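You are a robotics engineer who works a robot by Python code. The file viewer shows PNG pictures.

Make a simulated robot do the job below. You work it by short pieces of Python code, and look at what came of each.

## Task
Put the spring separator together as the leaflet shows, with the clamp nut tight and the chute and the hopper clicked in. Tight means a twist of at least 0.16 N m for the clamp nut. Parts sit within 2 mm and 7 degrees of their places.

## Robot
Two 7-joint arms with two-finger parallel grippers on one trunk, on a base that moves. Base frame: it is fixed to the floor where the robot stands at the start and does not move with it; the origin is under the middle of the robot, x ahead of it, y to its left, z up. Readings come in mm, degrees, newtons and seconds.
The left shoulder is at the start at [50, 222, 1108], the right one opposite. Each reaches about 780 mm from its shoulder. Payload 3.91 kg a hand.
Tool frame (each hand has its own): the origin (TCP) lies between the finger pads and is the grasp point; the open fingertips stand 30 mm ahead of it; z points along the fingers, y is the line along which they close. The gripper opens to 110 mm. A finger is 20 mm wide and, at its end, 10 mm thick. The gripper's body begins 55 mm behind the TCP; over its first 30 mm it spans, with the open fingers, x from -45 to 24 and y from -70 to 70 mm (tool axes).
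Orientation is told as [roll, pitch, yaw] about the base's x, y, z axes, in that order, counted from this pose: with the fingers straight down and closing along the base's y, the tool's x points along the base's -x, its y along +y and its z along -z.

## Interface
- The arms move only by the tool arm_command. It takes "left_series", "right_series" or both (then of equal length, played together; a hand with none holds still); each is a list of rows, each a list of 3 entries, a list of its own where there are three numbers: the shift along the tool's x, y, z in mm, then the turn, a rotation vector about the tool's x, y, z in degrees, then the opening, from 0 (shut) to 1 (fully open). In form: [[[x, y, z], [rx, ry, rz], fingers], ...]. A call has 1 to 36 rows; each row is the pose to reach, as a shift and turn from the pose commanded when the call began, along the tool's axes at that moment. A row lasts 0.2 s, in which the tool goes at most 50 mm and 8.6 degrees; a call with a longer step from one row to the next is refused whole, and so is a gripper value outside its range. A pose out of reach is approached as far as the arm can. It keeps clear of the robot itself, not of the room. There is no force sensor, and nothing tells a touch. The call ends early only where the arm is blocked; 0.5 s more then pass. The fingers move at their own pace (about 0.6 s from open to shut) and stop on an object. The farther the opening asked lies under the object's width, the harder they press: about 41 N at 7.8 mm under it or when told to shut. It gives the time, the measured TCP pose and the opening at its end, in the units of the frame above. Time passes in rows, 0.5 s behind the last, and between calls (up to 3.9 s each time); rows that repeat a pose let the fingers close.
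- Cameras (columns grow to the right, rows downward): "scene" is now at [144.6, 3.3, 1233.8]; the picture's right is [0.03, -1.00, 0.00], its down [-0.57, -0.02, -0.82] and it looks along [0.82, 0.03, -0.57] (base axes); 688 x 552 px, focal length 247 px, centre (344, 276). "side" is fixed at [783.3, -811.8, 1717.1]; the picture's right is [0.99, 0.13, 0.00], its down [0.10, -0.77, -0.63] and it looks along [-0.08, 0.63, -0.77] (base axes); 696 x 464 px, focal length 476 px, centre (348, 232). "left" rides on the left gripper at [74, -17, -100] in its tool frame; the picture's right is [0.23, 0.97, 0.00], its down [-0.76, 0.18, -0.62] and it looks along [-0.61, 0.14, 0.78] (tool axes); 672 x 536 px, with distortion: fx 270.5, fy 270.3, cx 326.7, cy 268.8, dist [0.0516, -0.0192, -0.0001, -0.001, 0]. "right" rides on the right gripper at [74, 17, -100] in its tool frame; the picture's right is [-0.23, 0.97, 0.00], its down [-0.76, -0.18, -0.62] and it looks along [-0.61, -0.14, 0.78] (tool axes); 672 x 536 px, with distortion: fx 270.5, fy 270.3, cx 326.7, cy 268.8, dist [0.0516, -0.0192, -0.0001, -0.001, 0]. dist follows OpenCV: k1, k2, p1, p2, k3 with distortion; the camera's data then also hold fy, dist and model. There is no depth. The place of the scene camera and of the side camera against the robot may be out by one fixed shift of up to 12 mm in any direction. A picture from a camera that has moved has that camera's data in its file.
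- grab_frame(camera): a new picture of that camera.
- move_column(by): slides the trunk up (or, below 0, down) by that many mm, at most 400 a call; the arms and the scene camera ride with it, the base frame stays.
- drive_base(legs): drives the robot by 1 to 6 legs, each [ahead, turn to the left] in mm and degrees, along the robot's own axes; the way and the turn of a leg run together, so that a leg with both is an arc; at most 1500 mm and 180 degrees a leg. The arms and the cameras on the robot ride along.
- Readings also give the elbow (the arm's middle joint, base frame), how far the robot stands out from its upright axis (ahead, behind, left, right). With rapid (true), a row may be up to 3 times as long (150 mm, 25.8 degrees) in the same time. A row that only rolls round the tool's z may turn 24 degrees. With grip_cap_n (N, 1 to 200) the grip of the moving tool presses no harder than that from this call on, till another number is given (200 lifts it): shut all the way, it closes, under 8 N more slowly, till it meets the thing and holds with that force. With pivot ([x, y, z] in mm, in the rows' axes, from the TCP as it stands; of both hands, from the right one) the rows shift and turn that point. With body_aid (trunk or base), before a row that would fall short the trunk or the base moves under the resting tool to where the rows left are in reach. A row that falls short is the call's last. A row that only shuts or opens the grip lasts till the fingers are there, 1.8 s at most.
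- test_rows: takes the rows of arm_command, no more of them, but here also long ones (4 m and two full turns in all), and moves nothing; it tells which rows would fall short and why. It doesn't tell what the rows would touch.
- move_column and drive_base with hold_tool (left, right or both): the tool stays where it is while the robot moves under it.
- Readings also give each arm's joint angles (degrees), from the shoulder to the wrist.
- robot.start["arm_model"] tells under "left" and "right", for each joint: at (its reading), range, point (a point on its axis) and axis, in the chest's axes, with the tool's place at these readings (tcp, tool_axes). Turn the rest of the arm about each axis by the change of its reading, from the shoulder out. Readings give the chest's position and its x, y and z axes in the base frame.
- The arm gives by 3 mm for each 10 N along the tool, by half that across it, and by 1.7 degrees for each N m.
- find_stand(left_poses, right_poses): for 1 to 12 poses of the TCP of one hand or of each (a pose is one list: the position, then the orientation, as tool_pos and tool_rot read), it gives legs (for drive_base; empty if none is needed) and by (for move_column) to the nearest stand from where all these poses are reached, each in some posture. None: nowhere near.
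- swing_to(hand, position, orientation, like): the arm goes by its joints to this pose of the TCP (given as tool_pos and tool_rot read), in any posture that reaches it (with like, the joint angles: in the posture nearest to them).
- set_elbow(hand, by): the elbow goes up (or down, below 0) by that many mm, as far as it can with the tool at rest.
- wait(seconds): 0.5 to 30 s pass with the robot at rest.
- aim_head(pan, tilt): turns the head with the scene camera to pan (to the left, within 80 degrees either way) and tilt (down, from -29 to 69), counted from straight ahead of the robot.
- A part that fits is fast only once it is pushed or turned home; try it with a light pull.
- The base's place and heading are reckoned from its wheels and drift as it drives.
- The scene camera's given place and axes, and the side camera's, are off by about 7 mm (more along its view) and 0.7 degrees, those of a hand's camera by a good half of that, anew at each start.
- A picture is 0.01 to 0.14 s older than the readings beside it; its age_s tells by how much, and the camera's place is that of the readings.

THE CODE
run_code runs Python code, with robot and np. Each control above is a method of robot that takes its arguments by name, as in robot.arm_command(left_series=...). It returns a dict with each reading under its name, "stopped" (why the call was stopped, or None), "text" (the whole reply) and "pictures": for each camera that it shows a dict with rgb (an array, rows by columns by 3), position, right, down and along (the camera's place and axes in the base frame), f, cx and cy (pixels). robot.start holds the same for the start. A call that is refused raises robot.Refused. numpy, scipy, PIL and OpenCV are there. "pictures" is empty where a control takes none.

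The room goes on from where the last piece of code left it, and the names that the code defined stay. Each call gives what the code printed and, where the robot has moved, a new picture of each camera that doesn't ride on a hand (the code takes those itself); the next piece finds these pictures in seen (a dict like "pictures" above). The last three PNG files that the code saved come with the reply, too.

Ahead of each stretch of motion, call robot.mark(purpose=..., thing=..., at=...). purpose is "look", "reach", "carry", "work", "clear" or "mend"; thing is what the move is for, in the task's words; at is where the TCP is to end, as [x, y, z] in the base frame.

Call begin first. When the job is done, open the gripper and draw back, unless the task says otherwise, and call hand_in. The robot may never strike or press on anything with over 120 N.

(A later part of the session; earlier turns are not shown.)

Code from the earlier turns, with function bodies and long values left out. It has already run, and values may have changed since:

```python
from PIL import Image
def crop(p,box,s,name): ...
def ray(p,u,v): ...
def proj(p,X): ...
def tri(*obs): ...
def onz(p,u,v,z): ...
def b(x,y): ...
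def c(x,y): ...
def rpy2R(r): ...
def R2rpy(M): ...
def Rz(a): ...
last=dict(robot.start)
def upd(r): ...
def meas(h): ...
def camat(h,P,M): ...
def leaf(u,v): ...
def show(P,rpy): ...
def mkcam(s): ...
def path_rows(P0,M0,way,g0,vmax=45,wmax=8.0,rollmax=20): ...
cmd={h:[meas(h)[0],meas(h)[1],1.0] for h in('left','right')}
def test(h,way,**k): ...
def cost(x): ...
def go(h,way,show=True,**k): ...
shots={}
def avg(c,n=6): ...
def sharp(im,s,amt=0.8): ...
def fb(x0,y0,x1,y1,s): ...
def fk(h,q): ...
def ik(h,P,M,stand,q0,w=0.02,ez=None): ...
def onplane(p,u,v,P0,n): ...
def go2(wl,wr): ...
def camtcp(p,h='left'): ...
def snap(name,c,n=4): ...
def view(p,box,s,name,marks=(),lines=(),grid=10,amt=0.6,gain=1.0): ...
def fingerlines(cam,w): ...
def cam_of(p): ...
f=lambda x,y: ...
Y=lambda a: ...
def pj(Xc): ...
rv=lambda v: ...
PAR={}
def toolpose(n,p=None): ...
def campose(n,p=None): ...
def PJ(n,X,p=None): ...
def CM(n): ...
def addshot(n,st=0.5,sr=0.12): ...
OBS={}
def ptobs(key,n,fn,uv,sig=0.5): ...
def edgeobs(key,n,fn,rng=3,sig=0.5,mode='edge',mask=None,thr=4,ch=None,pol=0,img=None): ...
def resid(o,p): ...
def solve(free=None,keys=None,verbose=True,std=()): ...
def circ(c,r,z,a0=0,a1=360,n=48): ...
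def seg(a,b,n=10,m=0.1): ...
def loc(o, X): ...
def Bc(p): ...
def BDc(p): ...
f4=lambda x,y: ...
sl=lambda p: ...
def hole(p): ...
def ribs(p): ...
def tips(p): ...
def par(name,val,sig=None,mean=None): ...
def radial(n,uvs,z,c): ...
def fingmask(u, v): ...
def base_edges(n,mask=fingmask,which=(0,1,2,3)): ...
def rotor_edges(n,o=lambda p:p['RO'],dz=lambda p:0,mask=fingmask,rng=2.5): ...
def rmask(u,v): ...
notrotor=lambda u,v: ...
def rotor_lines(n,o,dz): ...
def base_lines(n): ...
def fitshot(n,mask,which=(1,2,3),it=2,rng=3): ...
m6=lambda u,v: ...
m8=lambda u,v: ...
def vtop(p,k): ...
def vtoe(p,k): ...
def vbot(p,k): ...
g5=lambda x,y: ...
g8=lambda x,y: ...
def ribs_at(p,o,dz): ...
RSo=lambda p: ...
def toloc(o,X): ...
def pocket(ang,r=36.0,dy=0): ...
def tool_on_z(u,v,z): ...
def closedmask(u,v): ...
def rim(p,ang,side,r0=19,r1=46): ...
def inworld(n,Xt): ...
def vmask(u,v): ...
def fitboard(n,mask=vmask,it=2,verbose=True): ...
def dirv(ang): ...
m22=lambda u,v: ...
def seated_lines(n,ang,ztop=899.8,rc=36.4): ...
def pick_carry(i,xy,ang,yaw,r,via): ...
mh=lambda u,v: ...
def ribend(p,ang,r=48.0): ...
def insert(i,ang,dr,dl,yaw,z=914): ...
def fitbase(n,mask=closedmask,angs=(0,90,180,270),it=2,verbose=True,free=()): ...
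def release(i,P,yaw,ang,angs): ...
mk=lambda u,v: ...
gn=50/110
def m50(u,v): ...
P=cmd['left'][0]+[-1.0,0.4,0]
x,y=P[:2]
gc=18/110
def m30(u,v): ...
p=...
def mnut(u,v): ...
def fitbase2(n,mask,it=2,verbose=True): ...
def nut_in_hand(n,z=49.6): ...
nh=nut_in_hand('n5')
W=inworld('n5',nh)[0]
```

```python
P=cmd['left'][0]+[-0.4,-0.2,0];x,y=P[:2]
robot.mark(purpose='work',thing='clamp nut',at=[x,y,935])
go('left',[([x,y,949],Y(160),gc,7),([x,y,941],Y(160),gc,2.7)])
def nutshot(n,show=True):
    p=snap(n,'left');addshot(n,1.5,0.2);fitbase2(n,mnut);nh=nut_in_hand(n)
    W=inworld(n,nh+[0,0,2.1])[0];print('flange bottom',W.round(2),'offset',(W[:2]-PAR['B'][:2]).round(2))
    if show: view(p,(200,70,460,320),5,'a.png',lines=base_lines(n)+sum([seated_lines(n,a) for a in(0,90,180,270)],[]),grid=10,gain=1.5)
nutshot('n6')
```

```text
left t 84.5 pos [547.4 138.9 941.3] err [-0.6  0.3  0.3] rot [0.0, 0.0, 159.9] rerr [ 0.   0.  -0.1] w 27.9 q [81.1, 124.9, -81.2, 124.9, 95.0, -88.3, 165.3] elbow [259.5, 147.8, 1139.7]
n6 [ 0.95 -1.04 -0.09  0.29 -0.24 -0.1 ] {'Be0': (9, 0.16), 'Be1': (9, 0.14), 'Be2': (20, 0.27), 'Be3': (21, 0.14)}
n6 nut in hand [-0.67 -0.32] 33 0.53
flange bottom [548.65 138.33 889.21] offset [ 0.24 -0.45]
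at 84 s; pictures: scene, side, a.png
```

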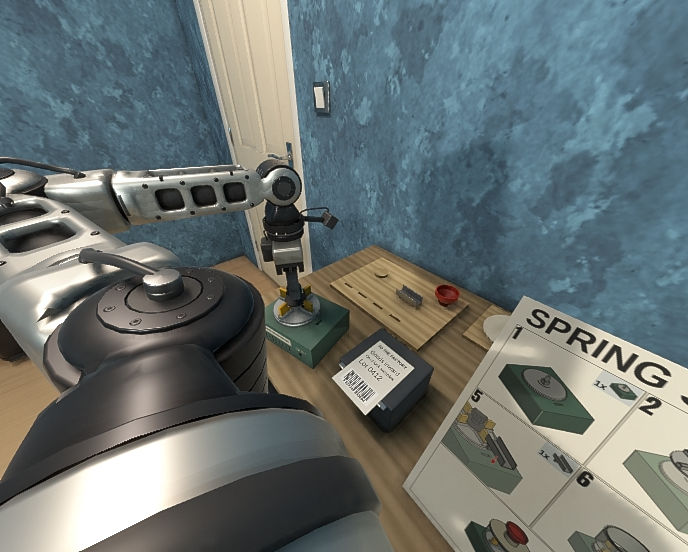

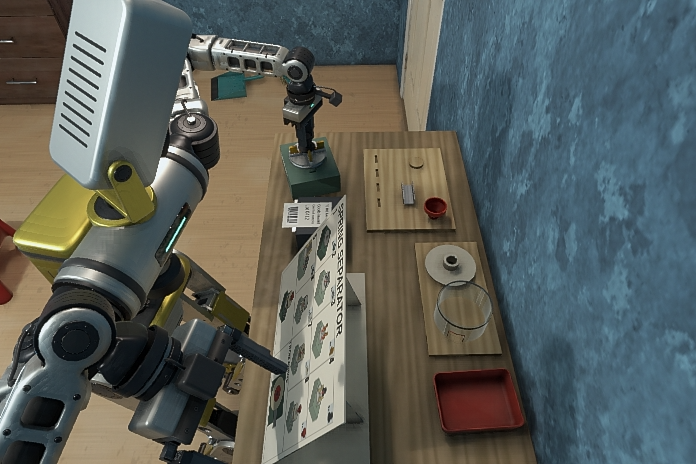

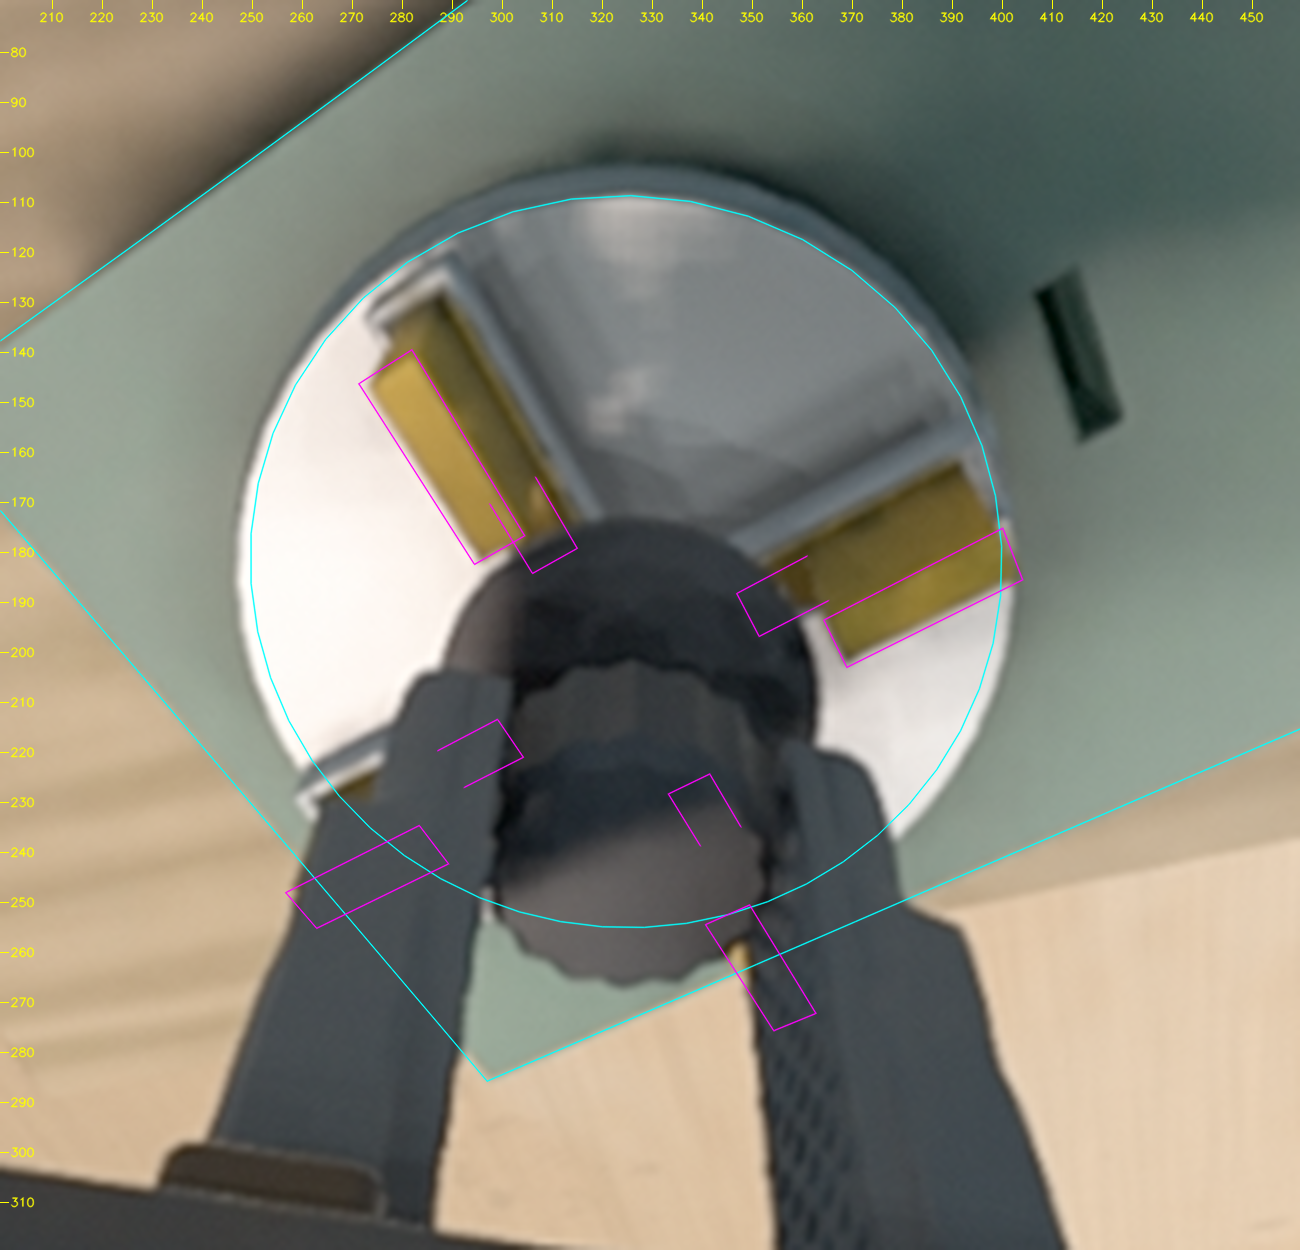

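```python
go('left',[([x,y,935.5],Y(160),gc,2.8)]);nutshot('n7')
```

```text
left t 85.0 pos [548.5 138.3 939.8] err [ 0.5 -0.3  4.3] rot [0.0, 0.1, 159.9] rerr [-0.03 -0.09 -0.1 ] w 27.9 q [80.9, 124.8, -81.6, 124.7, 94.8, -87.9, 165.2] elbow [259.5, 147.8, 1139.7]
n7 [ 1.2  -0.63  3.27  0.28 -0.23 -0.09] {'Be0': (8, 0.15), 'Be1': (9, 0.15), 'Be2': (20, 0.32), 'Be3': (21, 0.15)}
n7 nut in hand [-0.7  -0.25] 32 0.6
flange bottom [548.85 138.68 887.07] offset [ 0.44 -0.1 ]
at 85 s; pictures: scene, side, a.png
```

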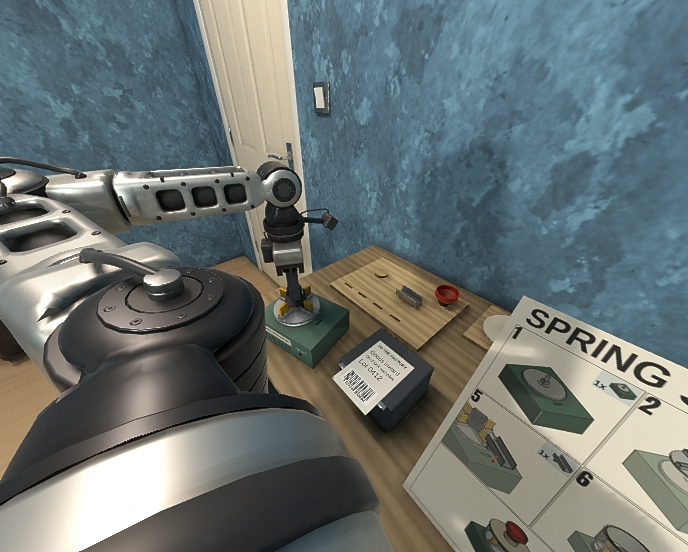

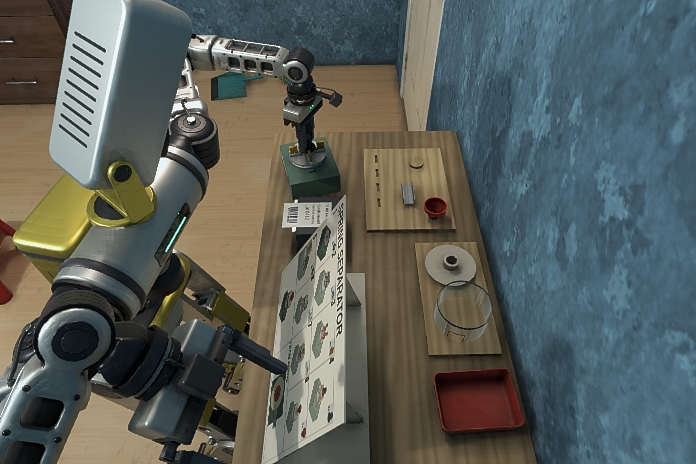

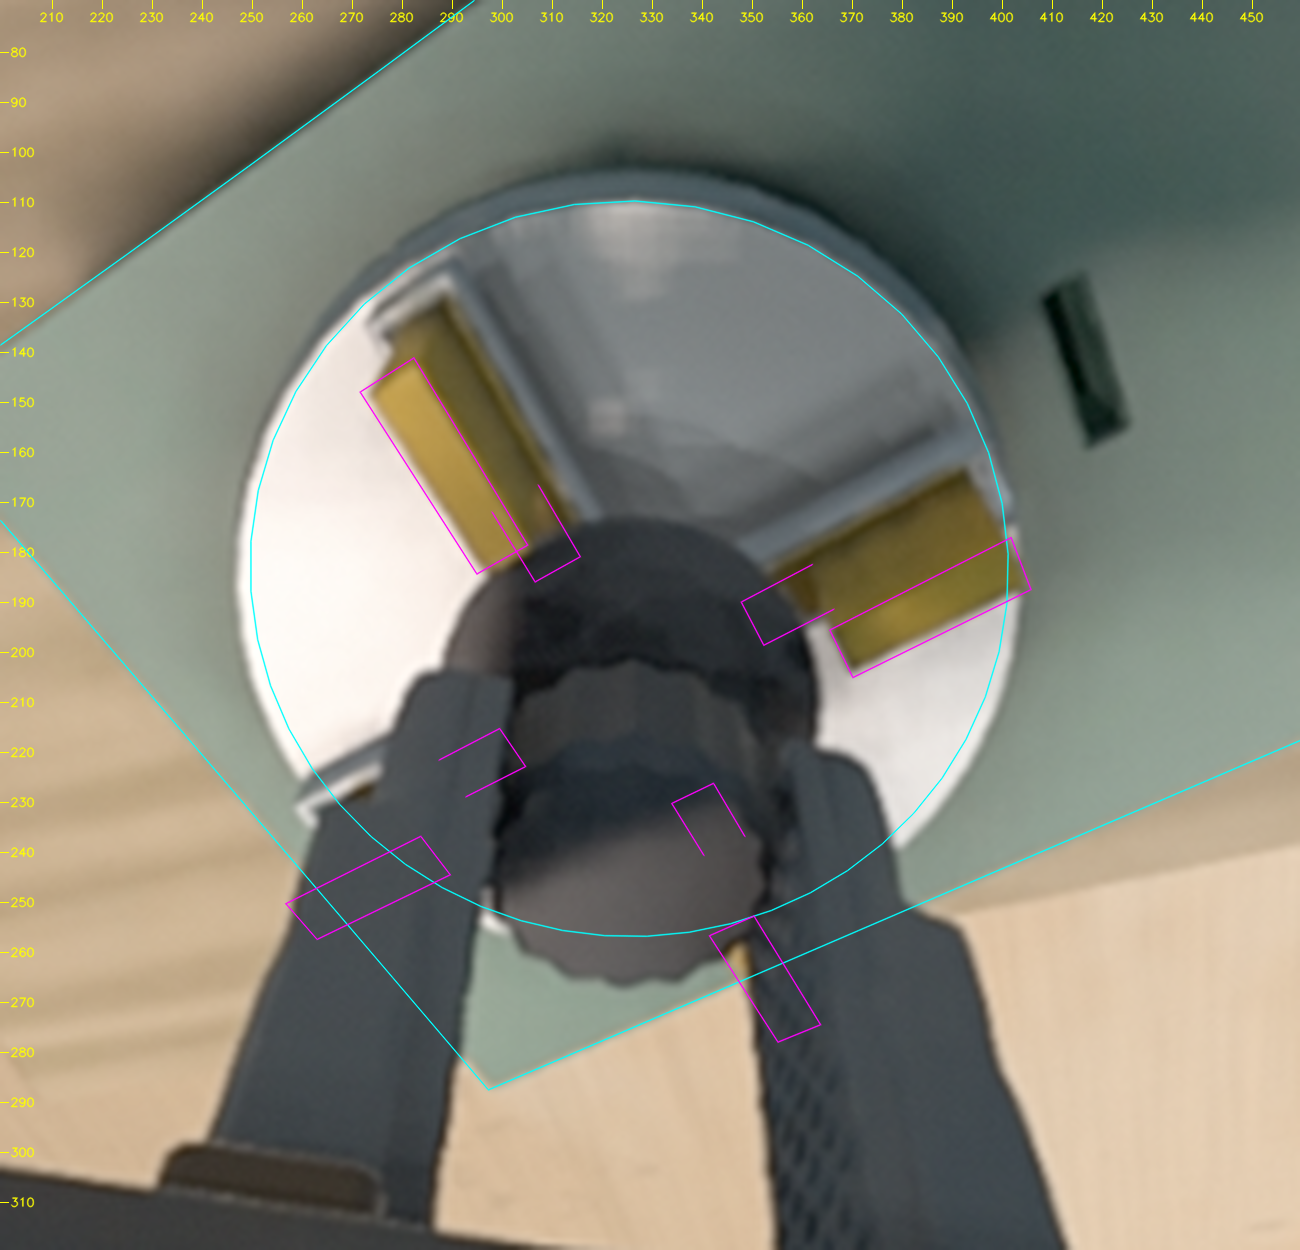

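```python
yawc=160.0
def turn(deg,pv=(0,0,0),step=20,dz=0,g=None,**kw):
    """roll about the tool's z (clockwise from above for deg>0) about the pivot pv"""
    global yawc
    P,M,g0=cmd['left'];g=g0 if g is None else g;n=int(np.ceil(abs(deg)/step-1e-6));pv=np.array(pv,float)
    rows=[[[0,0,round(dz*i/n,3)],[0,0,round(deg*i/n,3)],g] for i in range(1,n+1)]
    if np.any(pv): kw['pivot']=pv.tolist()
    r=upd(robot.arm_command(left_series=rows,**kw))
    Mn=M@Rz(deg);Pn=P+M@pv-Mn@pv+M@[0,0,dz];yawc-=deg
    if r['stopped']: print('STOPPED',r['text']);cmd['left']=[*meas('left'),g]
    else: cmd['left']=[Pn,Mn,g]
    print('t',r['time_s'],'pos',last['left_tool_pos'],'cmd',Pn.round(1),'rot',last['left_tool_rot'],'yaw cmd',yawc,'w',last['left_gripper_width'],'q7',last['left_joint angles'][6])
    return r
try:
    turn(160,pv=(-0.6,-0.3,0),grip_cap_n=16)
    nutshot('n8')
except robot.Refused as e: print('refused',e)
```

```text
t 87.0 pos [547.8, 138.7, 939.6] cmd [547.  139.4 935.5] rot [0.1, -0.4, 0.5] yaw cmd 0.0 w 28.1 q7 5.6
n8 [ 0.79  0.14  2.74 -0.2  -0.29  0.67] {'Be1': (24, 0.26), 'Be3': (24, 0.1), 'Be2': (3, 0.34)}
n8 nut in hand [-0.35 -0.24] 30 0.96
flange bottom [548.35 139.09 886.54] offset [-0.06  0.31]
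at 87 s; pictures: scene, side, a.png
```

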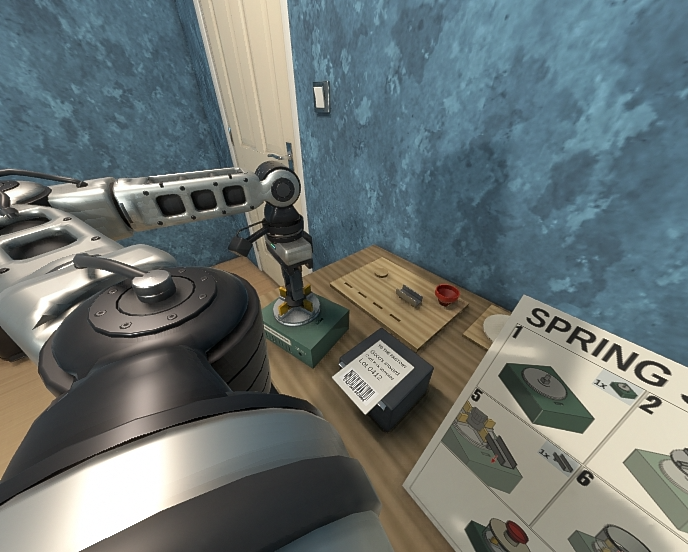

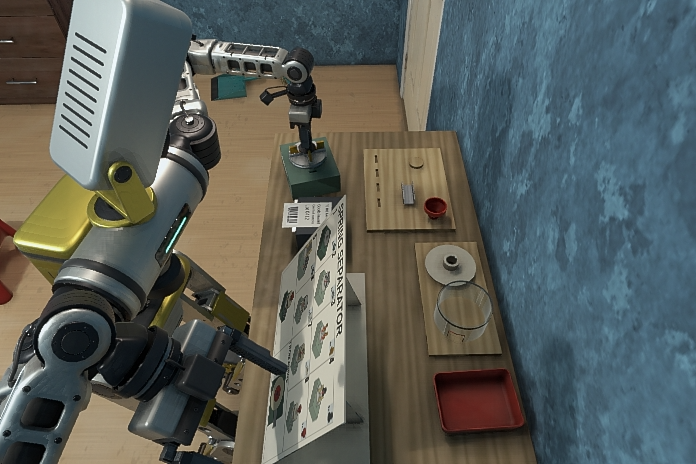

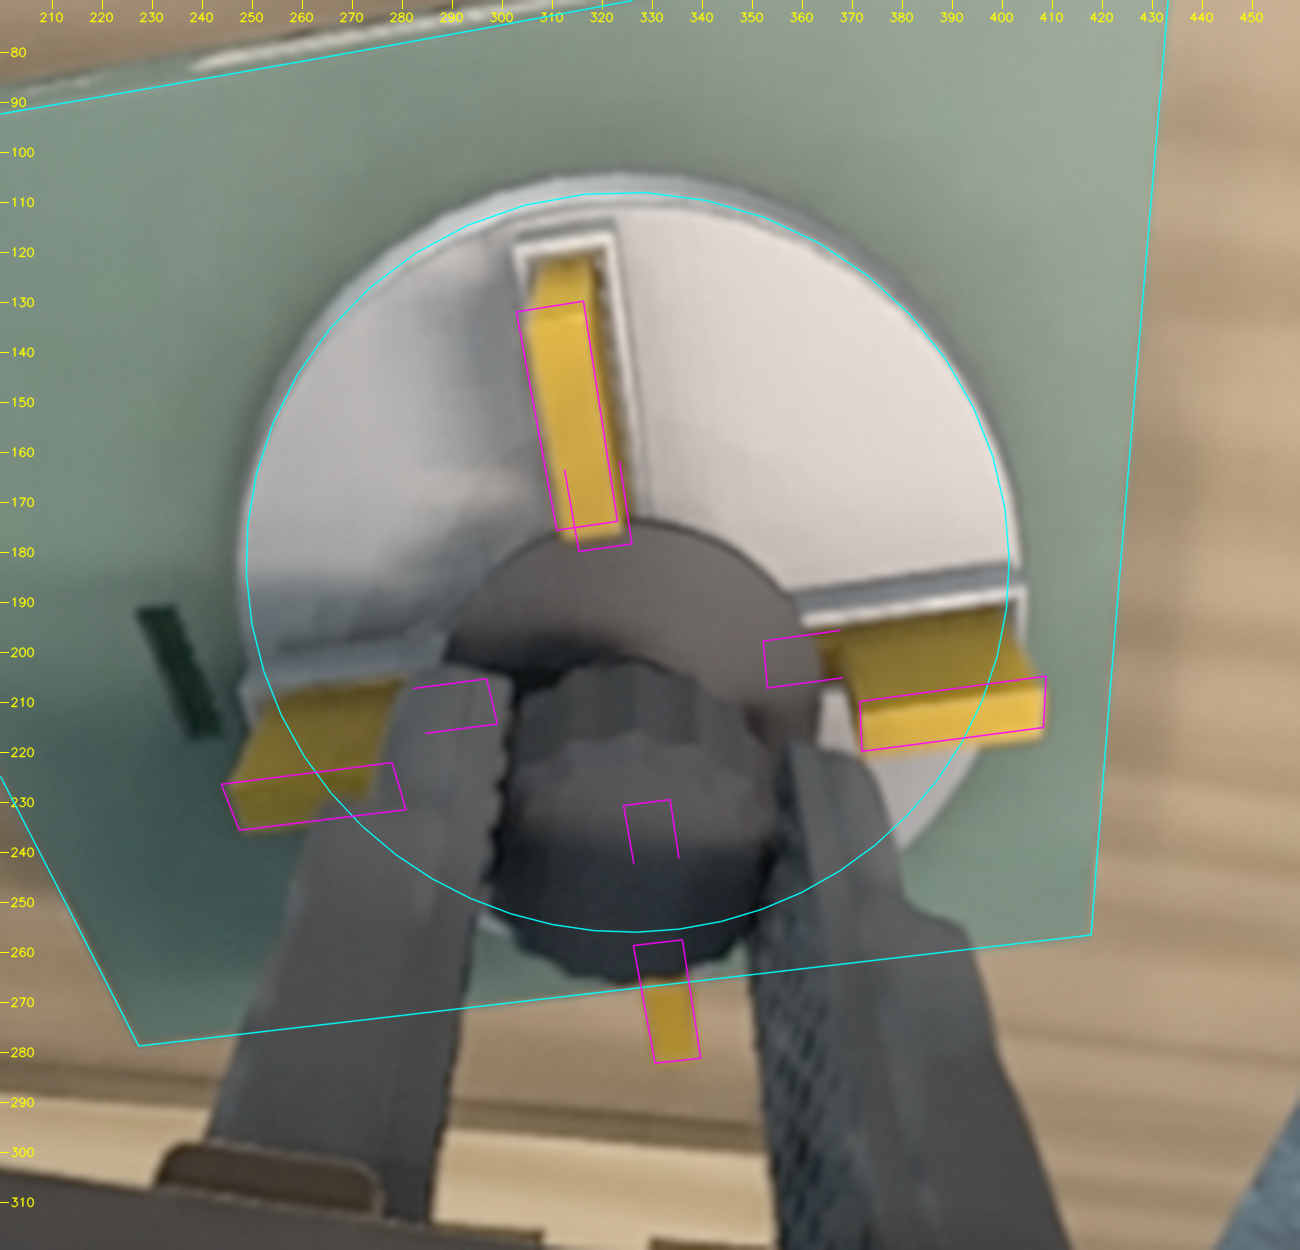

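```python
turn(170,pv=(-0.5,-0.3,0),step=22)
nutshot('n9')
```

```text
t 89.3 pos [547.2, 137.7, 938.3] cmd [548.  138.9 935.5] rot [-0.1, 0.3, -169.6] yaw cmd -170.0 w 28.1 q7 -164.1
n9 [ 2.42  0.81  2.02  0.06 -0.11  0.18] {'Be0': (4, 0.06), 'Be1': (24, 0.11), 'Be3': (24, 0.14)}
n9 nut in hand [-0.67 -0.26] 29 1.17
flange bottom [549.81 139.86 885.82] offset [1.4  1.07]
at 89 s; pictures: scene, side, a.png
```

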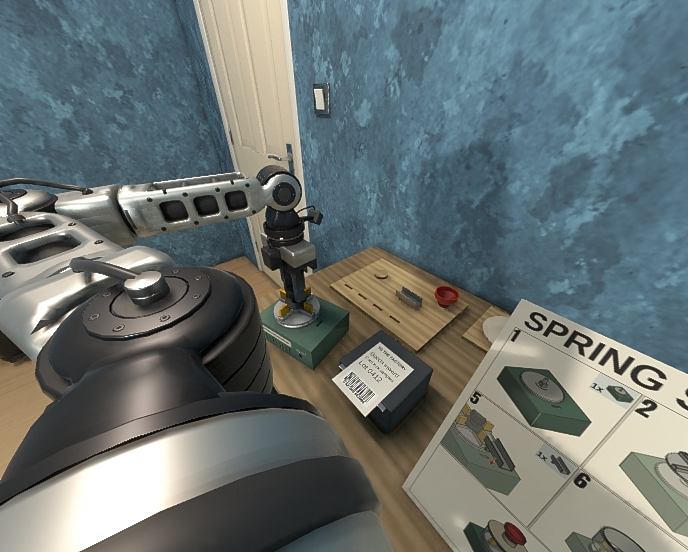

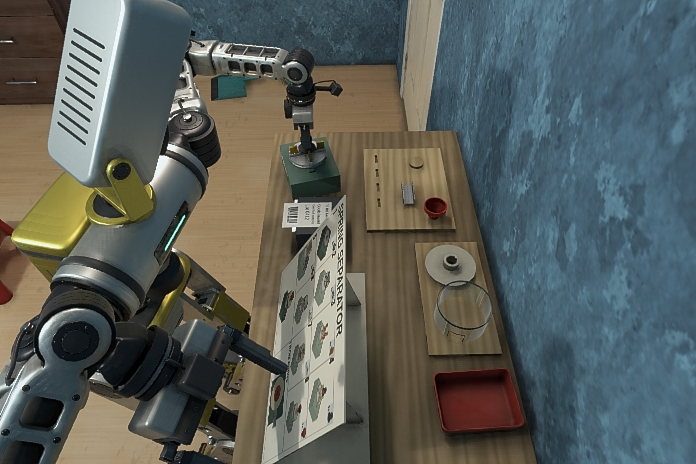

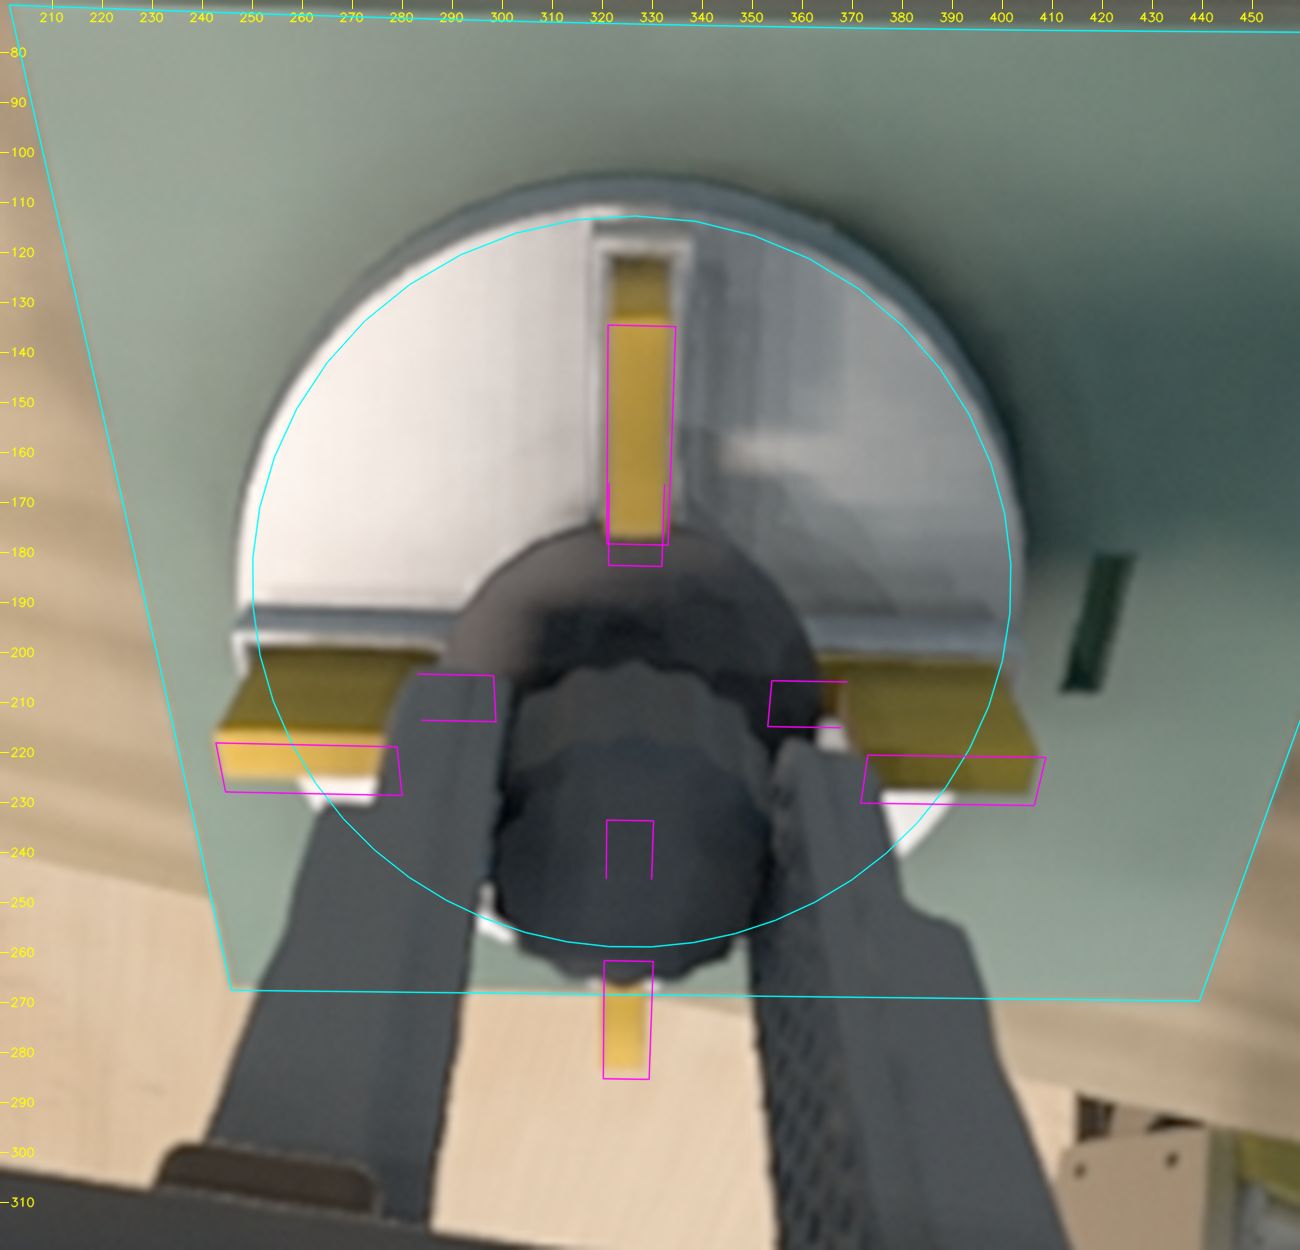

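```python
gopen=38/110
def regrip(back,raise_):
    global yawc
    P,M,g0=cmd['left'];n=int(np.ceil(back/23.5))
    rows=[[[0,0,0],[0,0,0],gopen],[[0,0,-raise_],[0,0,0],gopen]] if raise_ else [[[0,0,0],[0,0,0],gopen]]
    rows+=[[[0,0,-raise_],[0,0,round(-back*i/n,3)],gopen] for i in range(1,n+1)]
    rows+=[[[0,0,-raise_],[0,0,-back],gopen],[[0,0,-raise_],[0,0,-back],gc]]
    r=upd(robot.arm_command(left_series=rows));yawc+=back
    if r['stopped']: print('STOPPED',r['text']);cmd['left']=[*meas('left'),gc]
    else: cmd['left']=[P+M@[0,0,-raise_],M@Rz(-back),gc]
    print('t',r['time_s'],'pos',last['left_tool_pos'],'rot',last['left_tool_rot'],'w',last['left_gripper_width'],'q7',last['left_joint angles'][6])
def knob(n): return view(shots[n],(280,165,372,275),6,None,grid=10,gain=2.0)
regrip(315,2.0);nutshot('n10',False)
try: turn(315,step=22.5,dz=1.2)
except robot.Refused as e: print('refused',e);turn(315,step=22.5)
nutshot('n11')
Image.fromarray(np.hstack([knob('n10'),knob('n11')])).save('b.png')
```

```text
t 93.9 pos [547.4, 137.5, 938.2] rot [0.0, -0.3, 145.2] w 29.0 q7 150.9
n10 [ 1.16 -1.06 -0.19  0.37 -0.18  0.17] {'Be0': (10, 0.14), 'Be1': (7, 0.12), 'Be2': (19, 0.21), 'Be3': (18, 0.12)}
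n10 nut in hand [-0.76 -0.18] 32 0.6
flange bottom [548.79 138.72 885.61] offset [ 0.38 -0.07]
t 97.2 pos [548.8, 138.6, 937.7] cmd [548.  138.9 936.3] rot [-0.1, 0.1, -170.4] yaw cmd -170.0 w 28.6 q7 -164.7
n11 [ 2.2   0.56  0.12  0.03 -0.02 -0.06] {'Be0': (4, 0.12), 'Be1': (24, 0.13), 'Be3': (24, 0.13)}
n11 nut in hand [-0.57 -0.29] 27 0.76
flange bottom [549.61 139.64 884.72] offset [1.19 0.85]
at 97 s; pictures: scene, side, a.png, b.png
```

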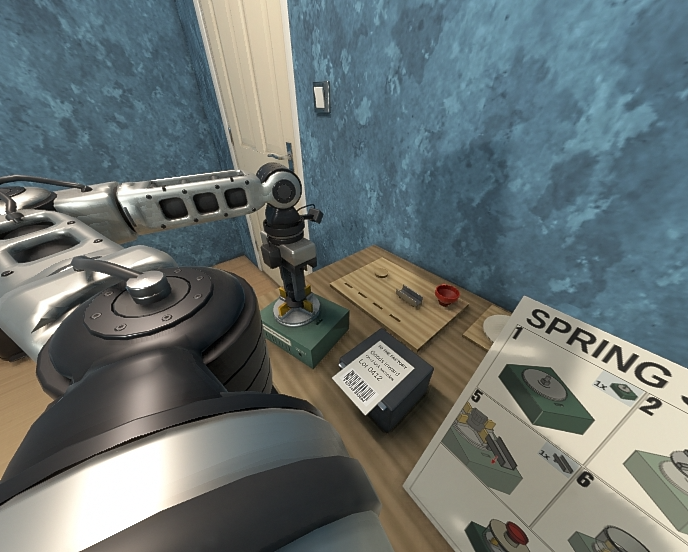

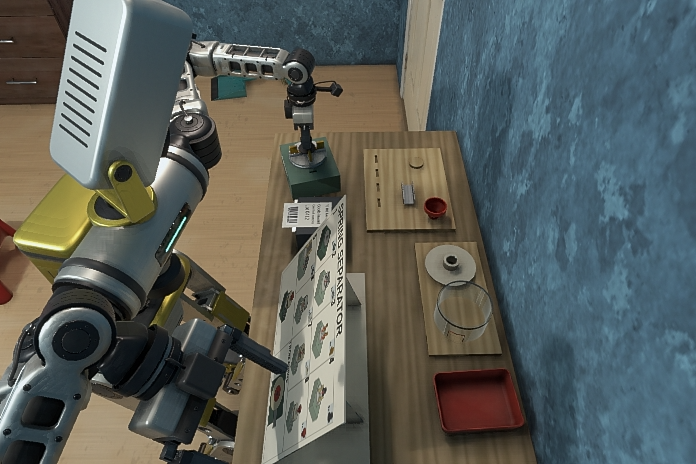

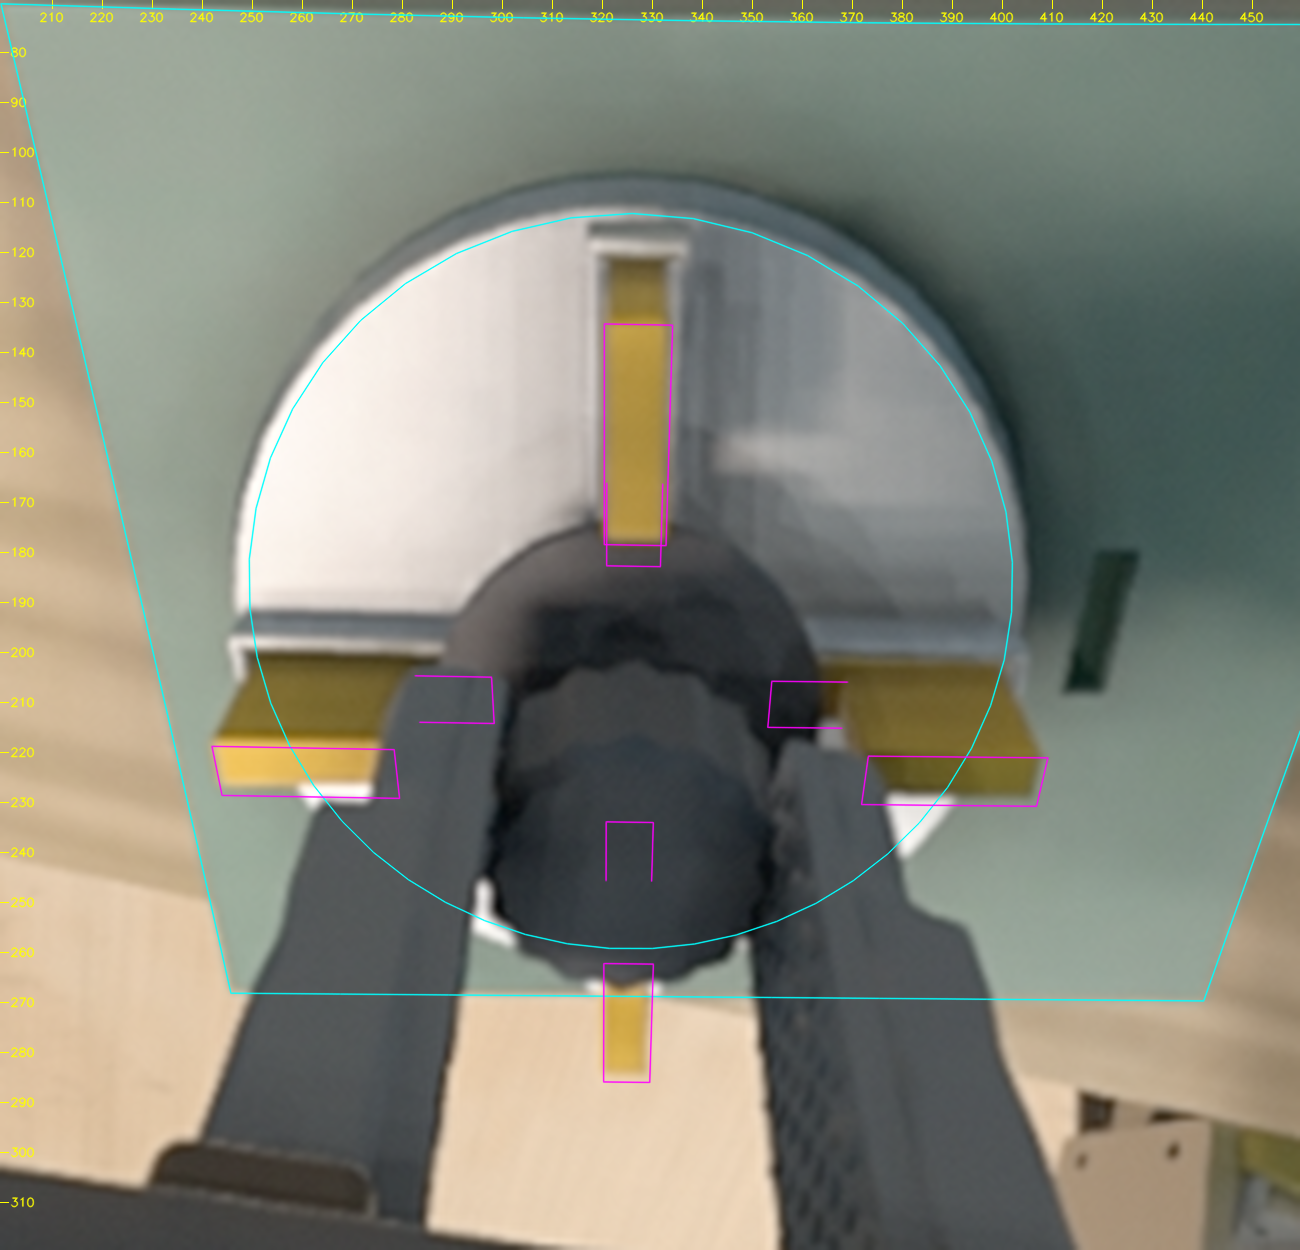

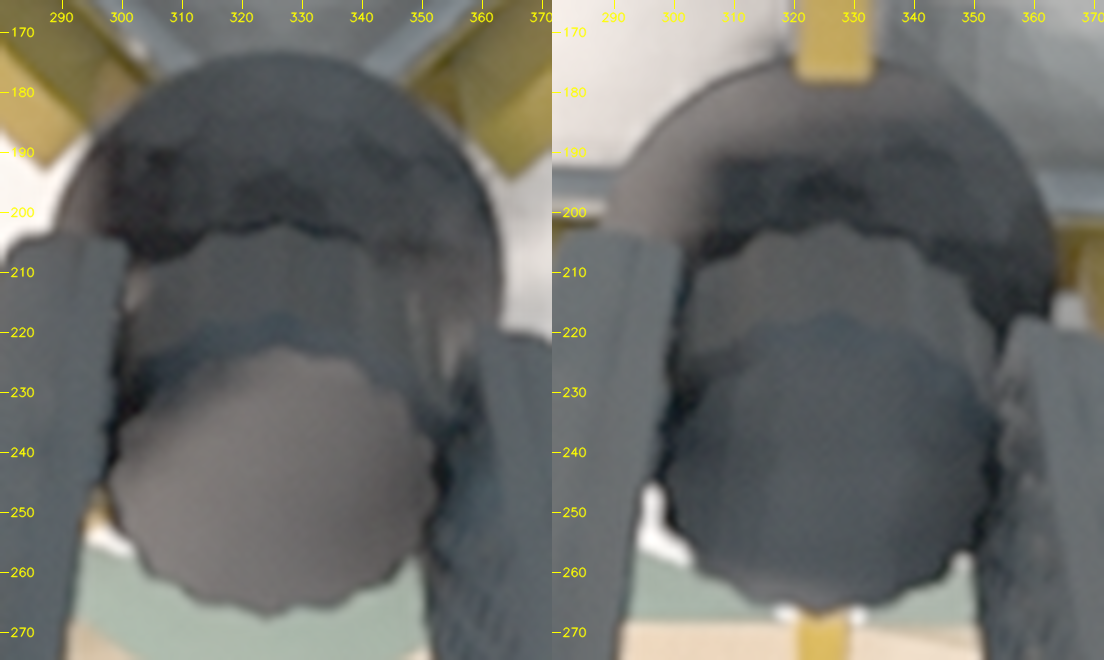

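```python
regrip(315,0);nutshot('n12',False)
turn(315,step=22.5,dz=1.1)
nutshot('n13')
Image.fromarray(np.hstack([knob('n12'),knob('n13')])).save('b.png')
```

```text
t 101.9 pos [548.4, 138.6, 937.2] rot [-0.1, -0.2, 144.9] w 28.3 q7 150.4
n12 [ 0.95 -0.83 -0.56  0.36 -0.21 -0.06] {'Be0': (10, 0.14), 'Be1': (7, 0.11), 'Be2': (19, 0.22), 'Be3': (18, 0.16)}
n12 nut in hand [-0.52 -0.06] 33 0.63
flange bottom [548.74 138.71 884.05] offset [ 0.33 -0.07]
t 105.1 pos [546.7, 139.2, 935.4] cmd [548.  138.9 935.2] rot [-0.1, -0.1, -169.8] yaw cmd -170.0 w 28.1 q7 -164.2
n13 [ 1.95  0.55 -0.39  0.02  0.03  0.35] {'Be0': (4, 0.12), 'Be1': (24, 0.1), 'Be3': (24, 0.19)}
n13 nut in hand [-0.29 -0.23] 28 0.73
flange bottom [549.6  139.6  883.11] offset [1.19 0.82]
at 105 s; pictures: scene, side, a.png, b.png
```

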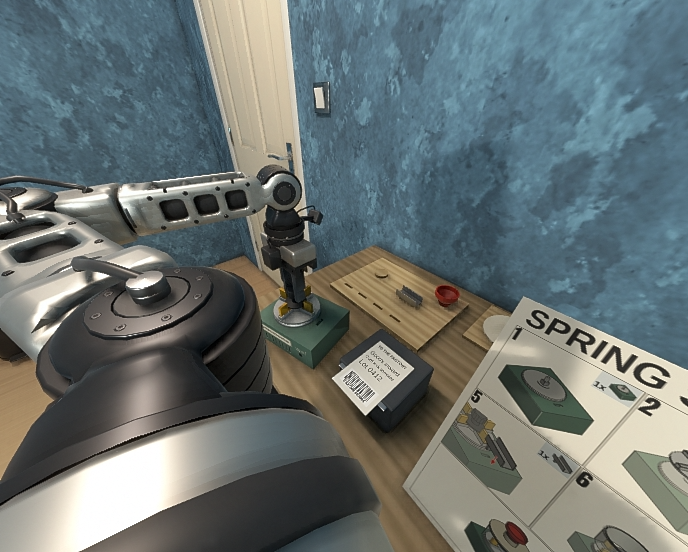

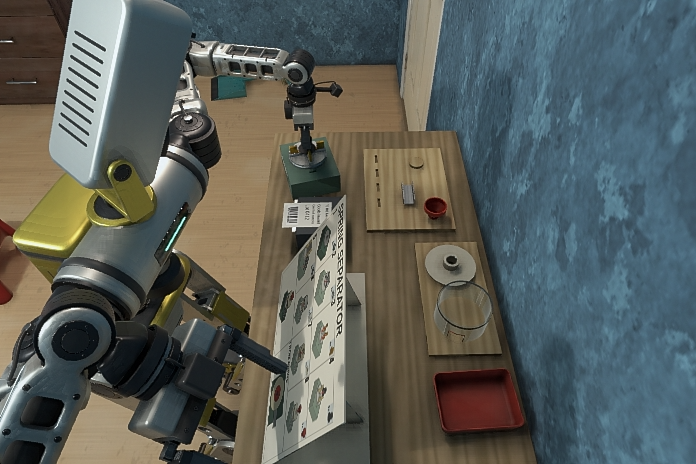

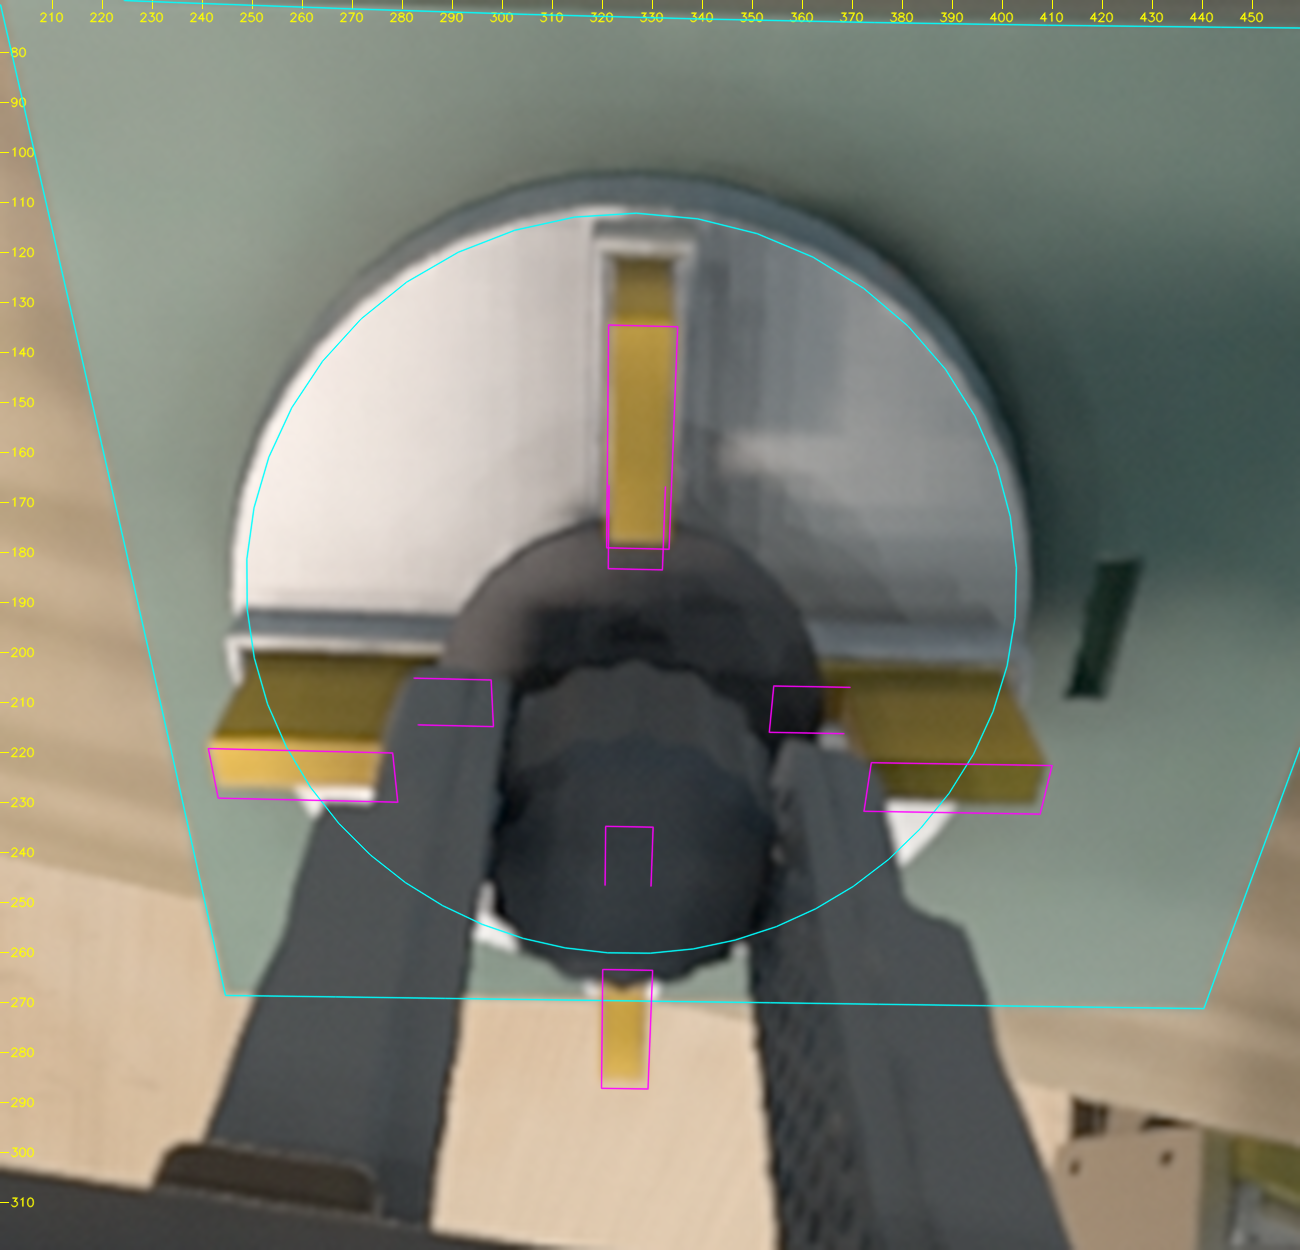

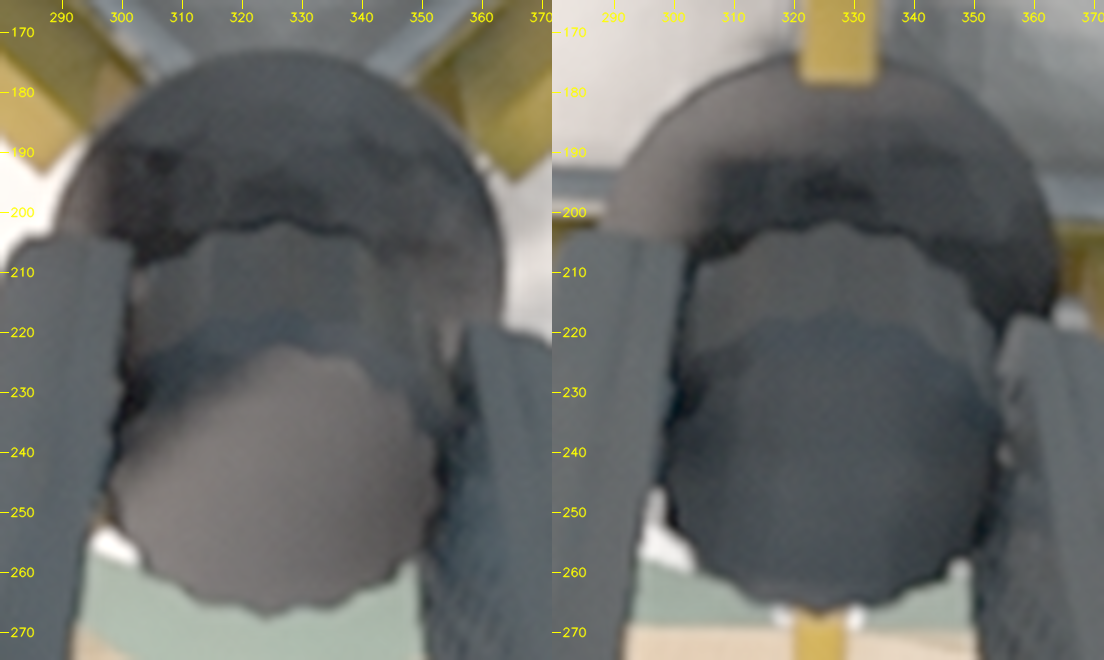

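```python
regrip(315,0);nutshot('n14',False)
turn(146,step=21,dz=0.5)
nutshot('n15')
Image.fromarray(np.hstack([knob('n14'),knob('n15')])).save('b.png')
```

```text
t 109.8 pos [546.9, 139.1, 935.5] rot [-0.1, -0.1, 145.3] w 29.1 q7 150.7
n14 [ 1.23 -1.07 -0.54  0.39 -0.22  0.22] {'Be0': (10, 0.17), 'Be1': (7, 0.11), 'Be2': (19, 0.18), 'Be3': (18, 0.14)}
n14 nut in hand [-0.76 -0.08] 32 0.61
flange bottom [548.85 138.64 882.96] offset [ 0.44 -0.14]
t 111.6 pos [546.6, 139.2, 935.0] cmd [548.  138.9 934.7] rot [0.0, 0.0, -0.9] yaw cmd -1.0 w 29.1 q7 4.5
n15 [-0.5   0.45 -0.28 -0.19 -0.17  0.63] {'Be1': (24, 0.19), 'Be2': (4, 0.24), 'Be3': (24, 0.11)}
n15 nut in hand [-0.54 -0.22] 29 0.82
flange bottom [548.19 138.91 882.73] offset [-0.22  0.13]
at 112 s; pictures: scene, side, a.png, b.png
```

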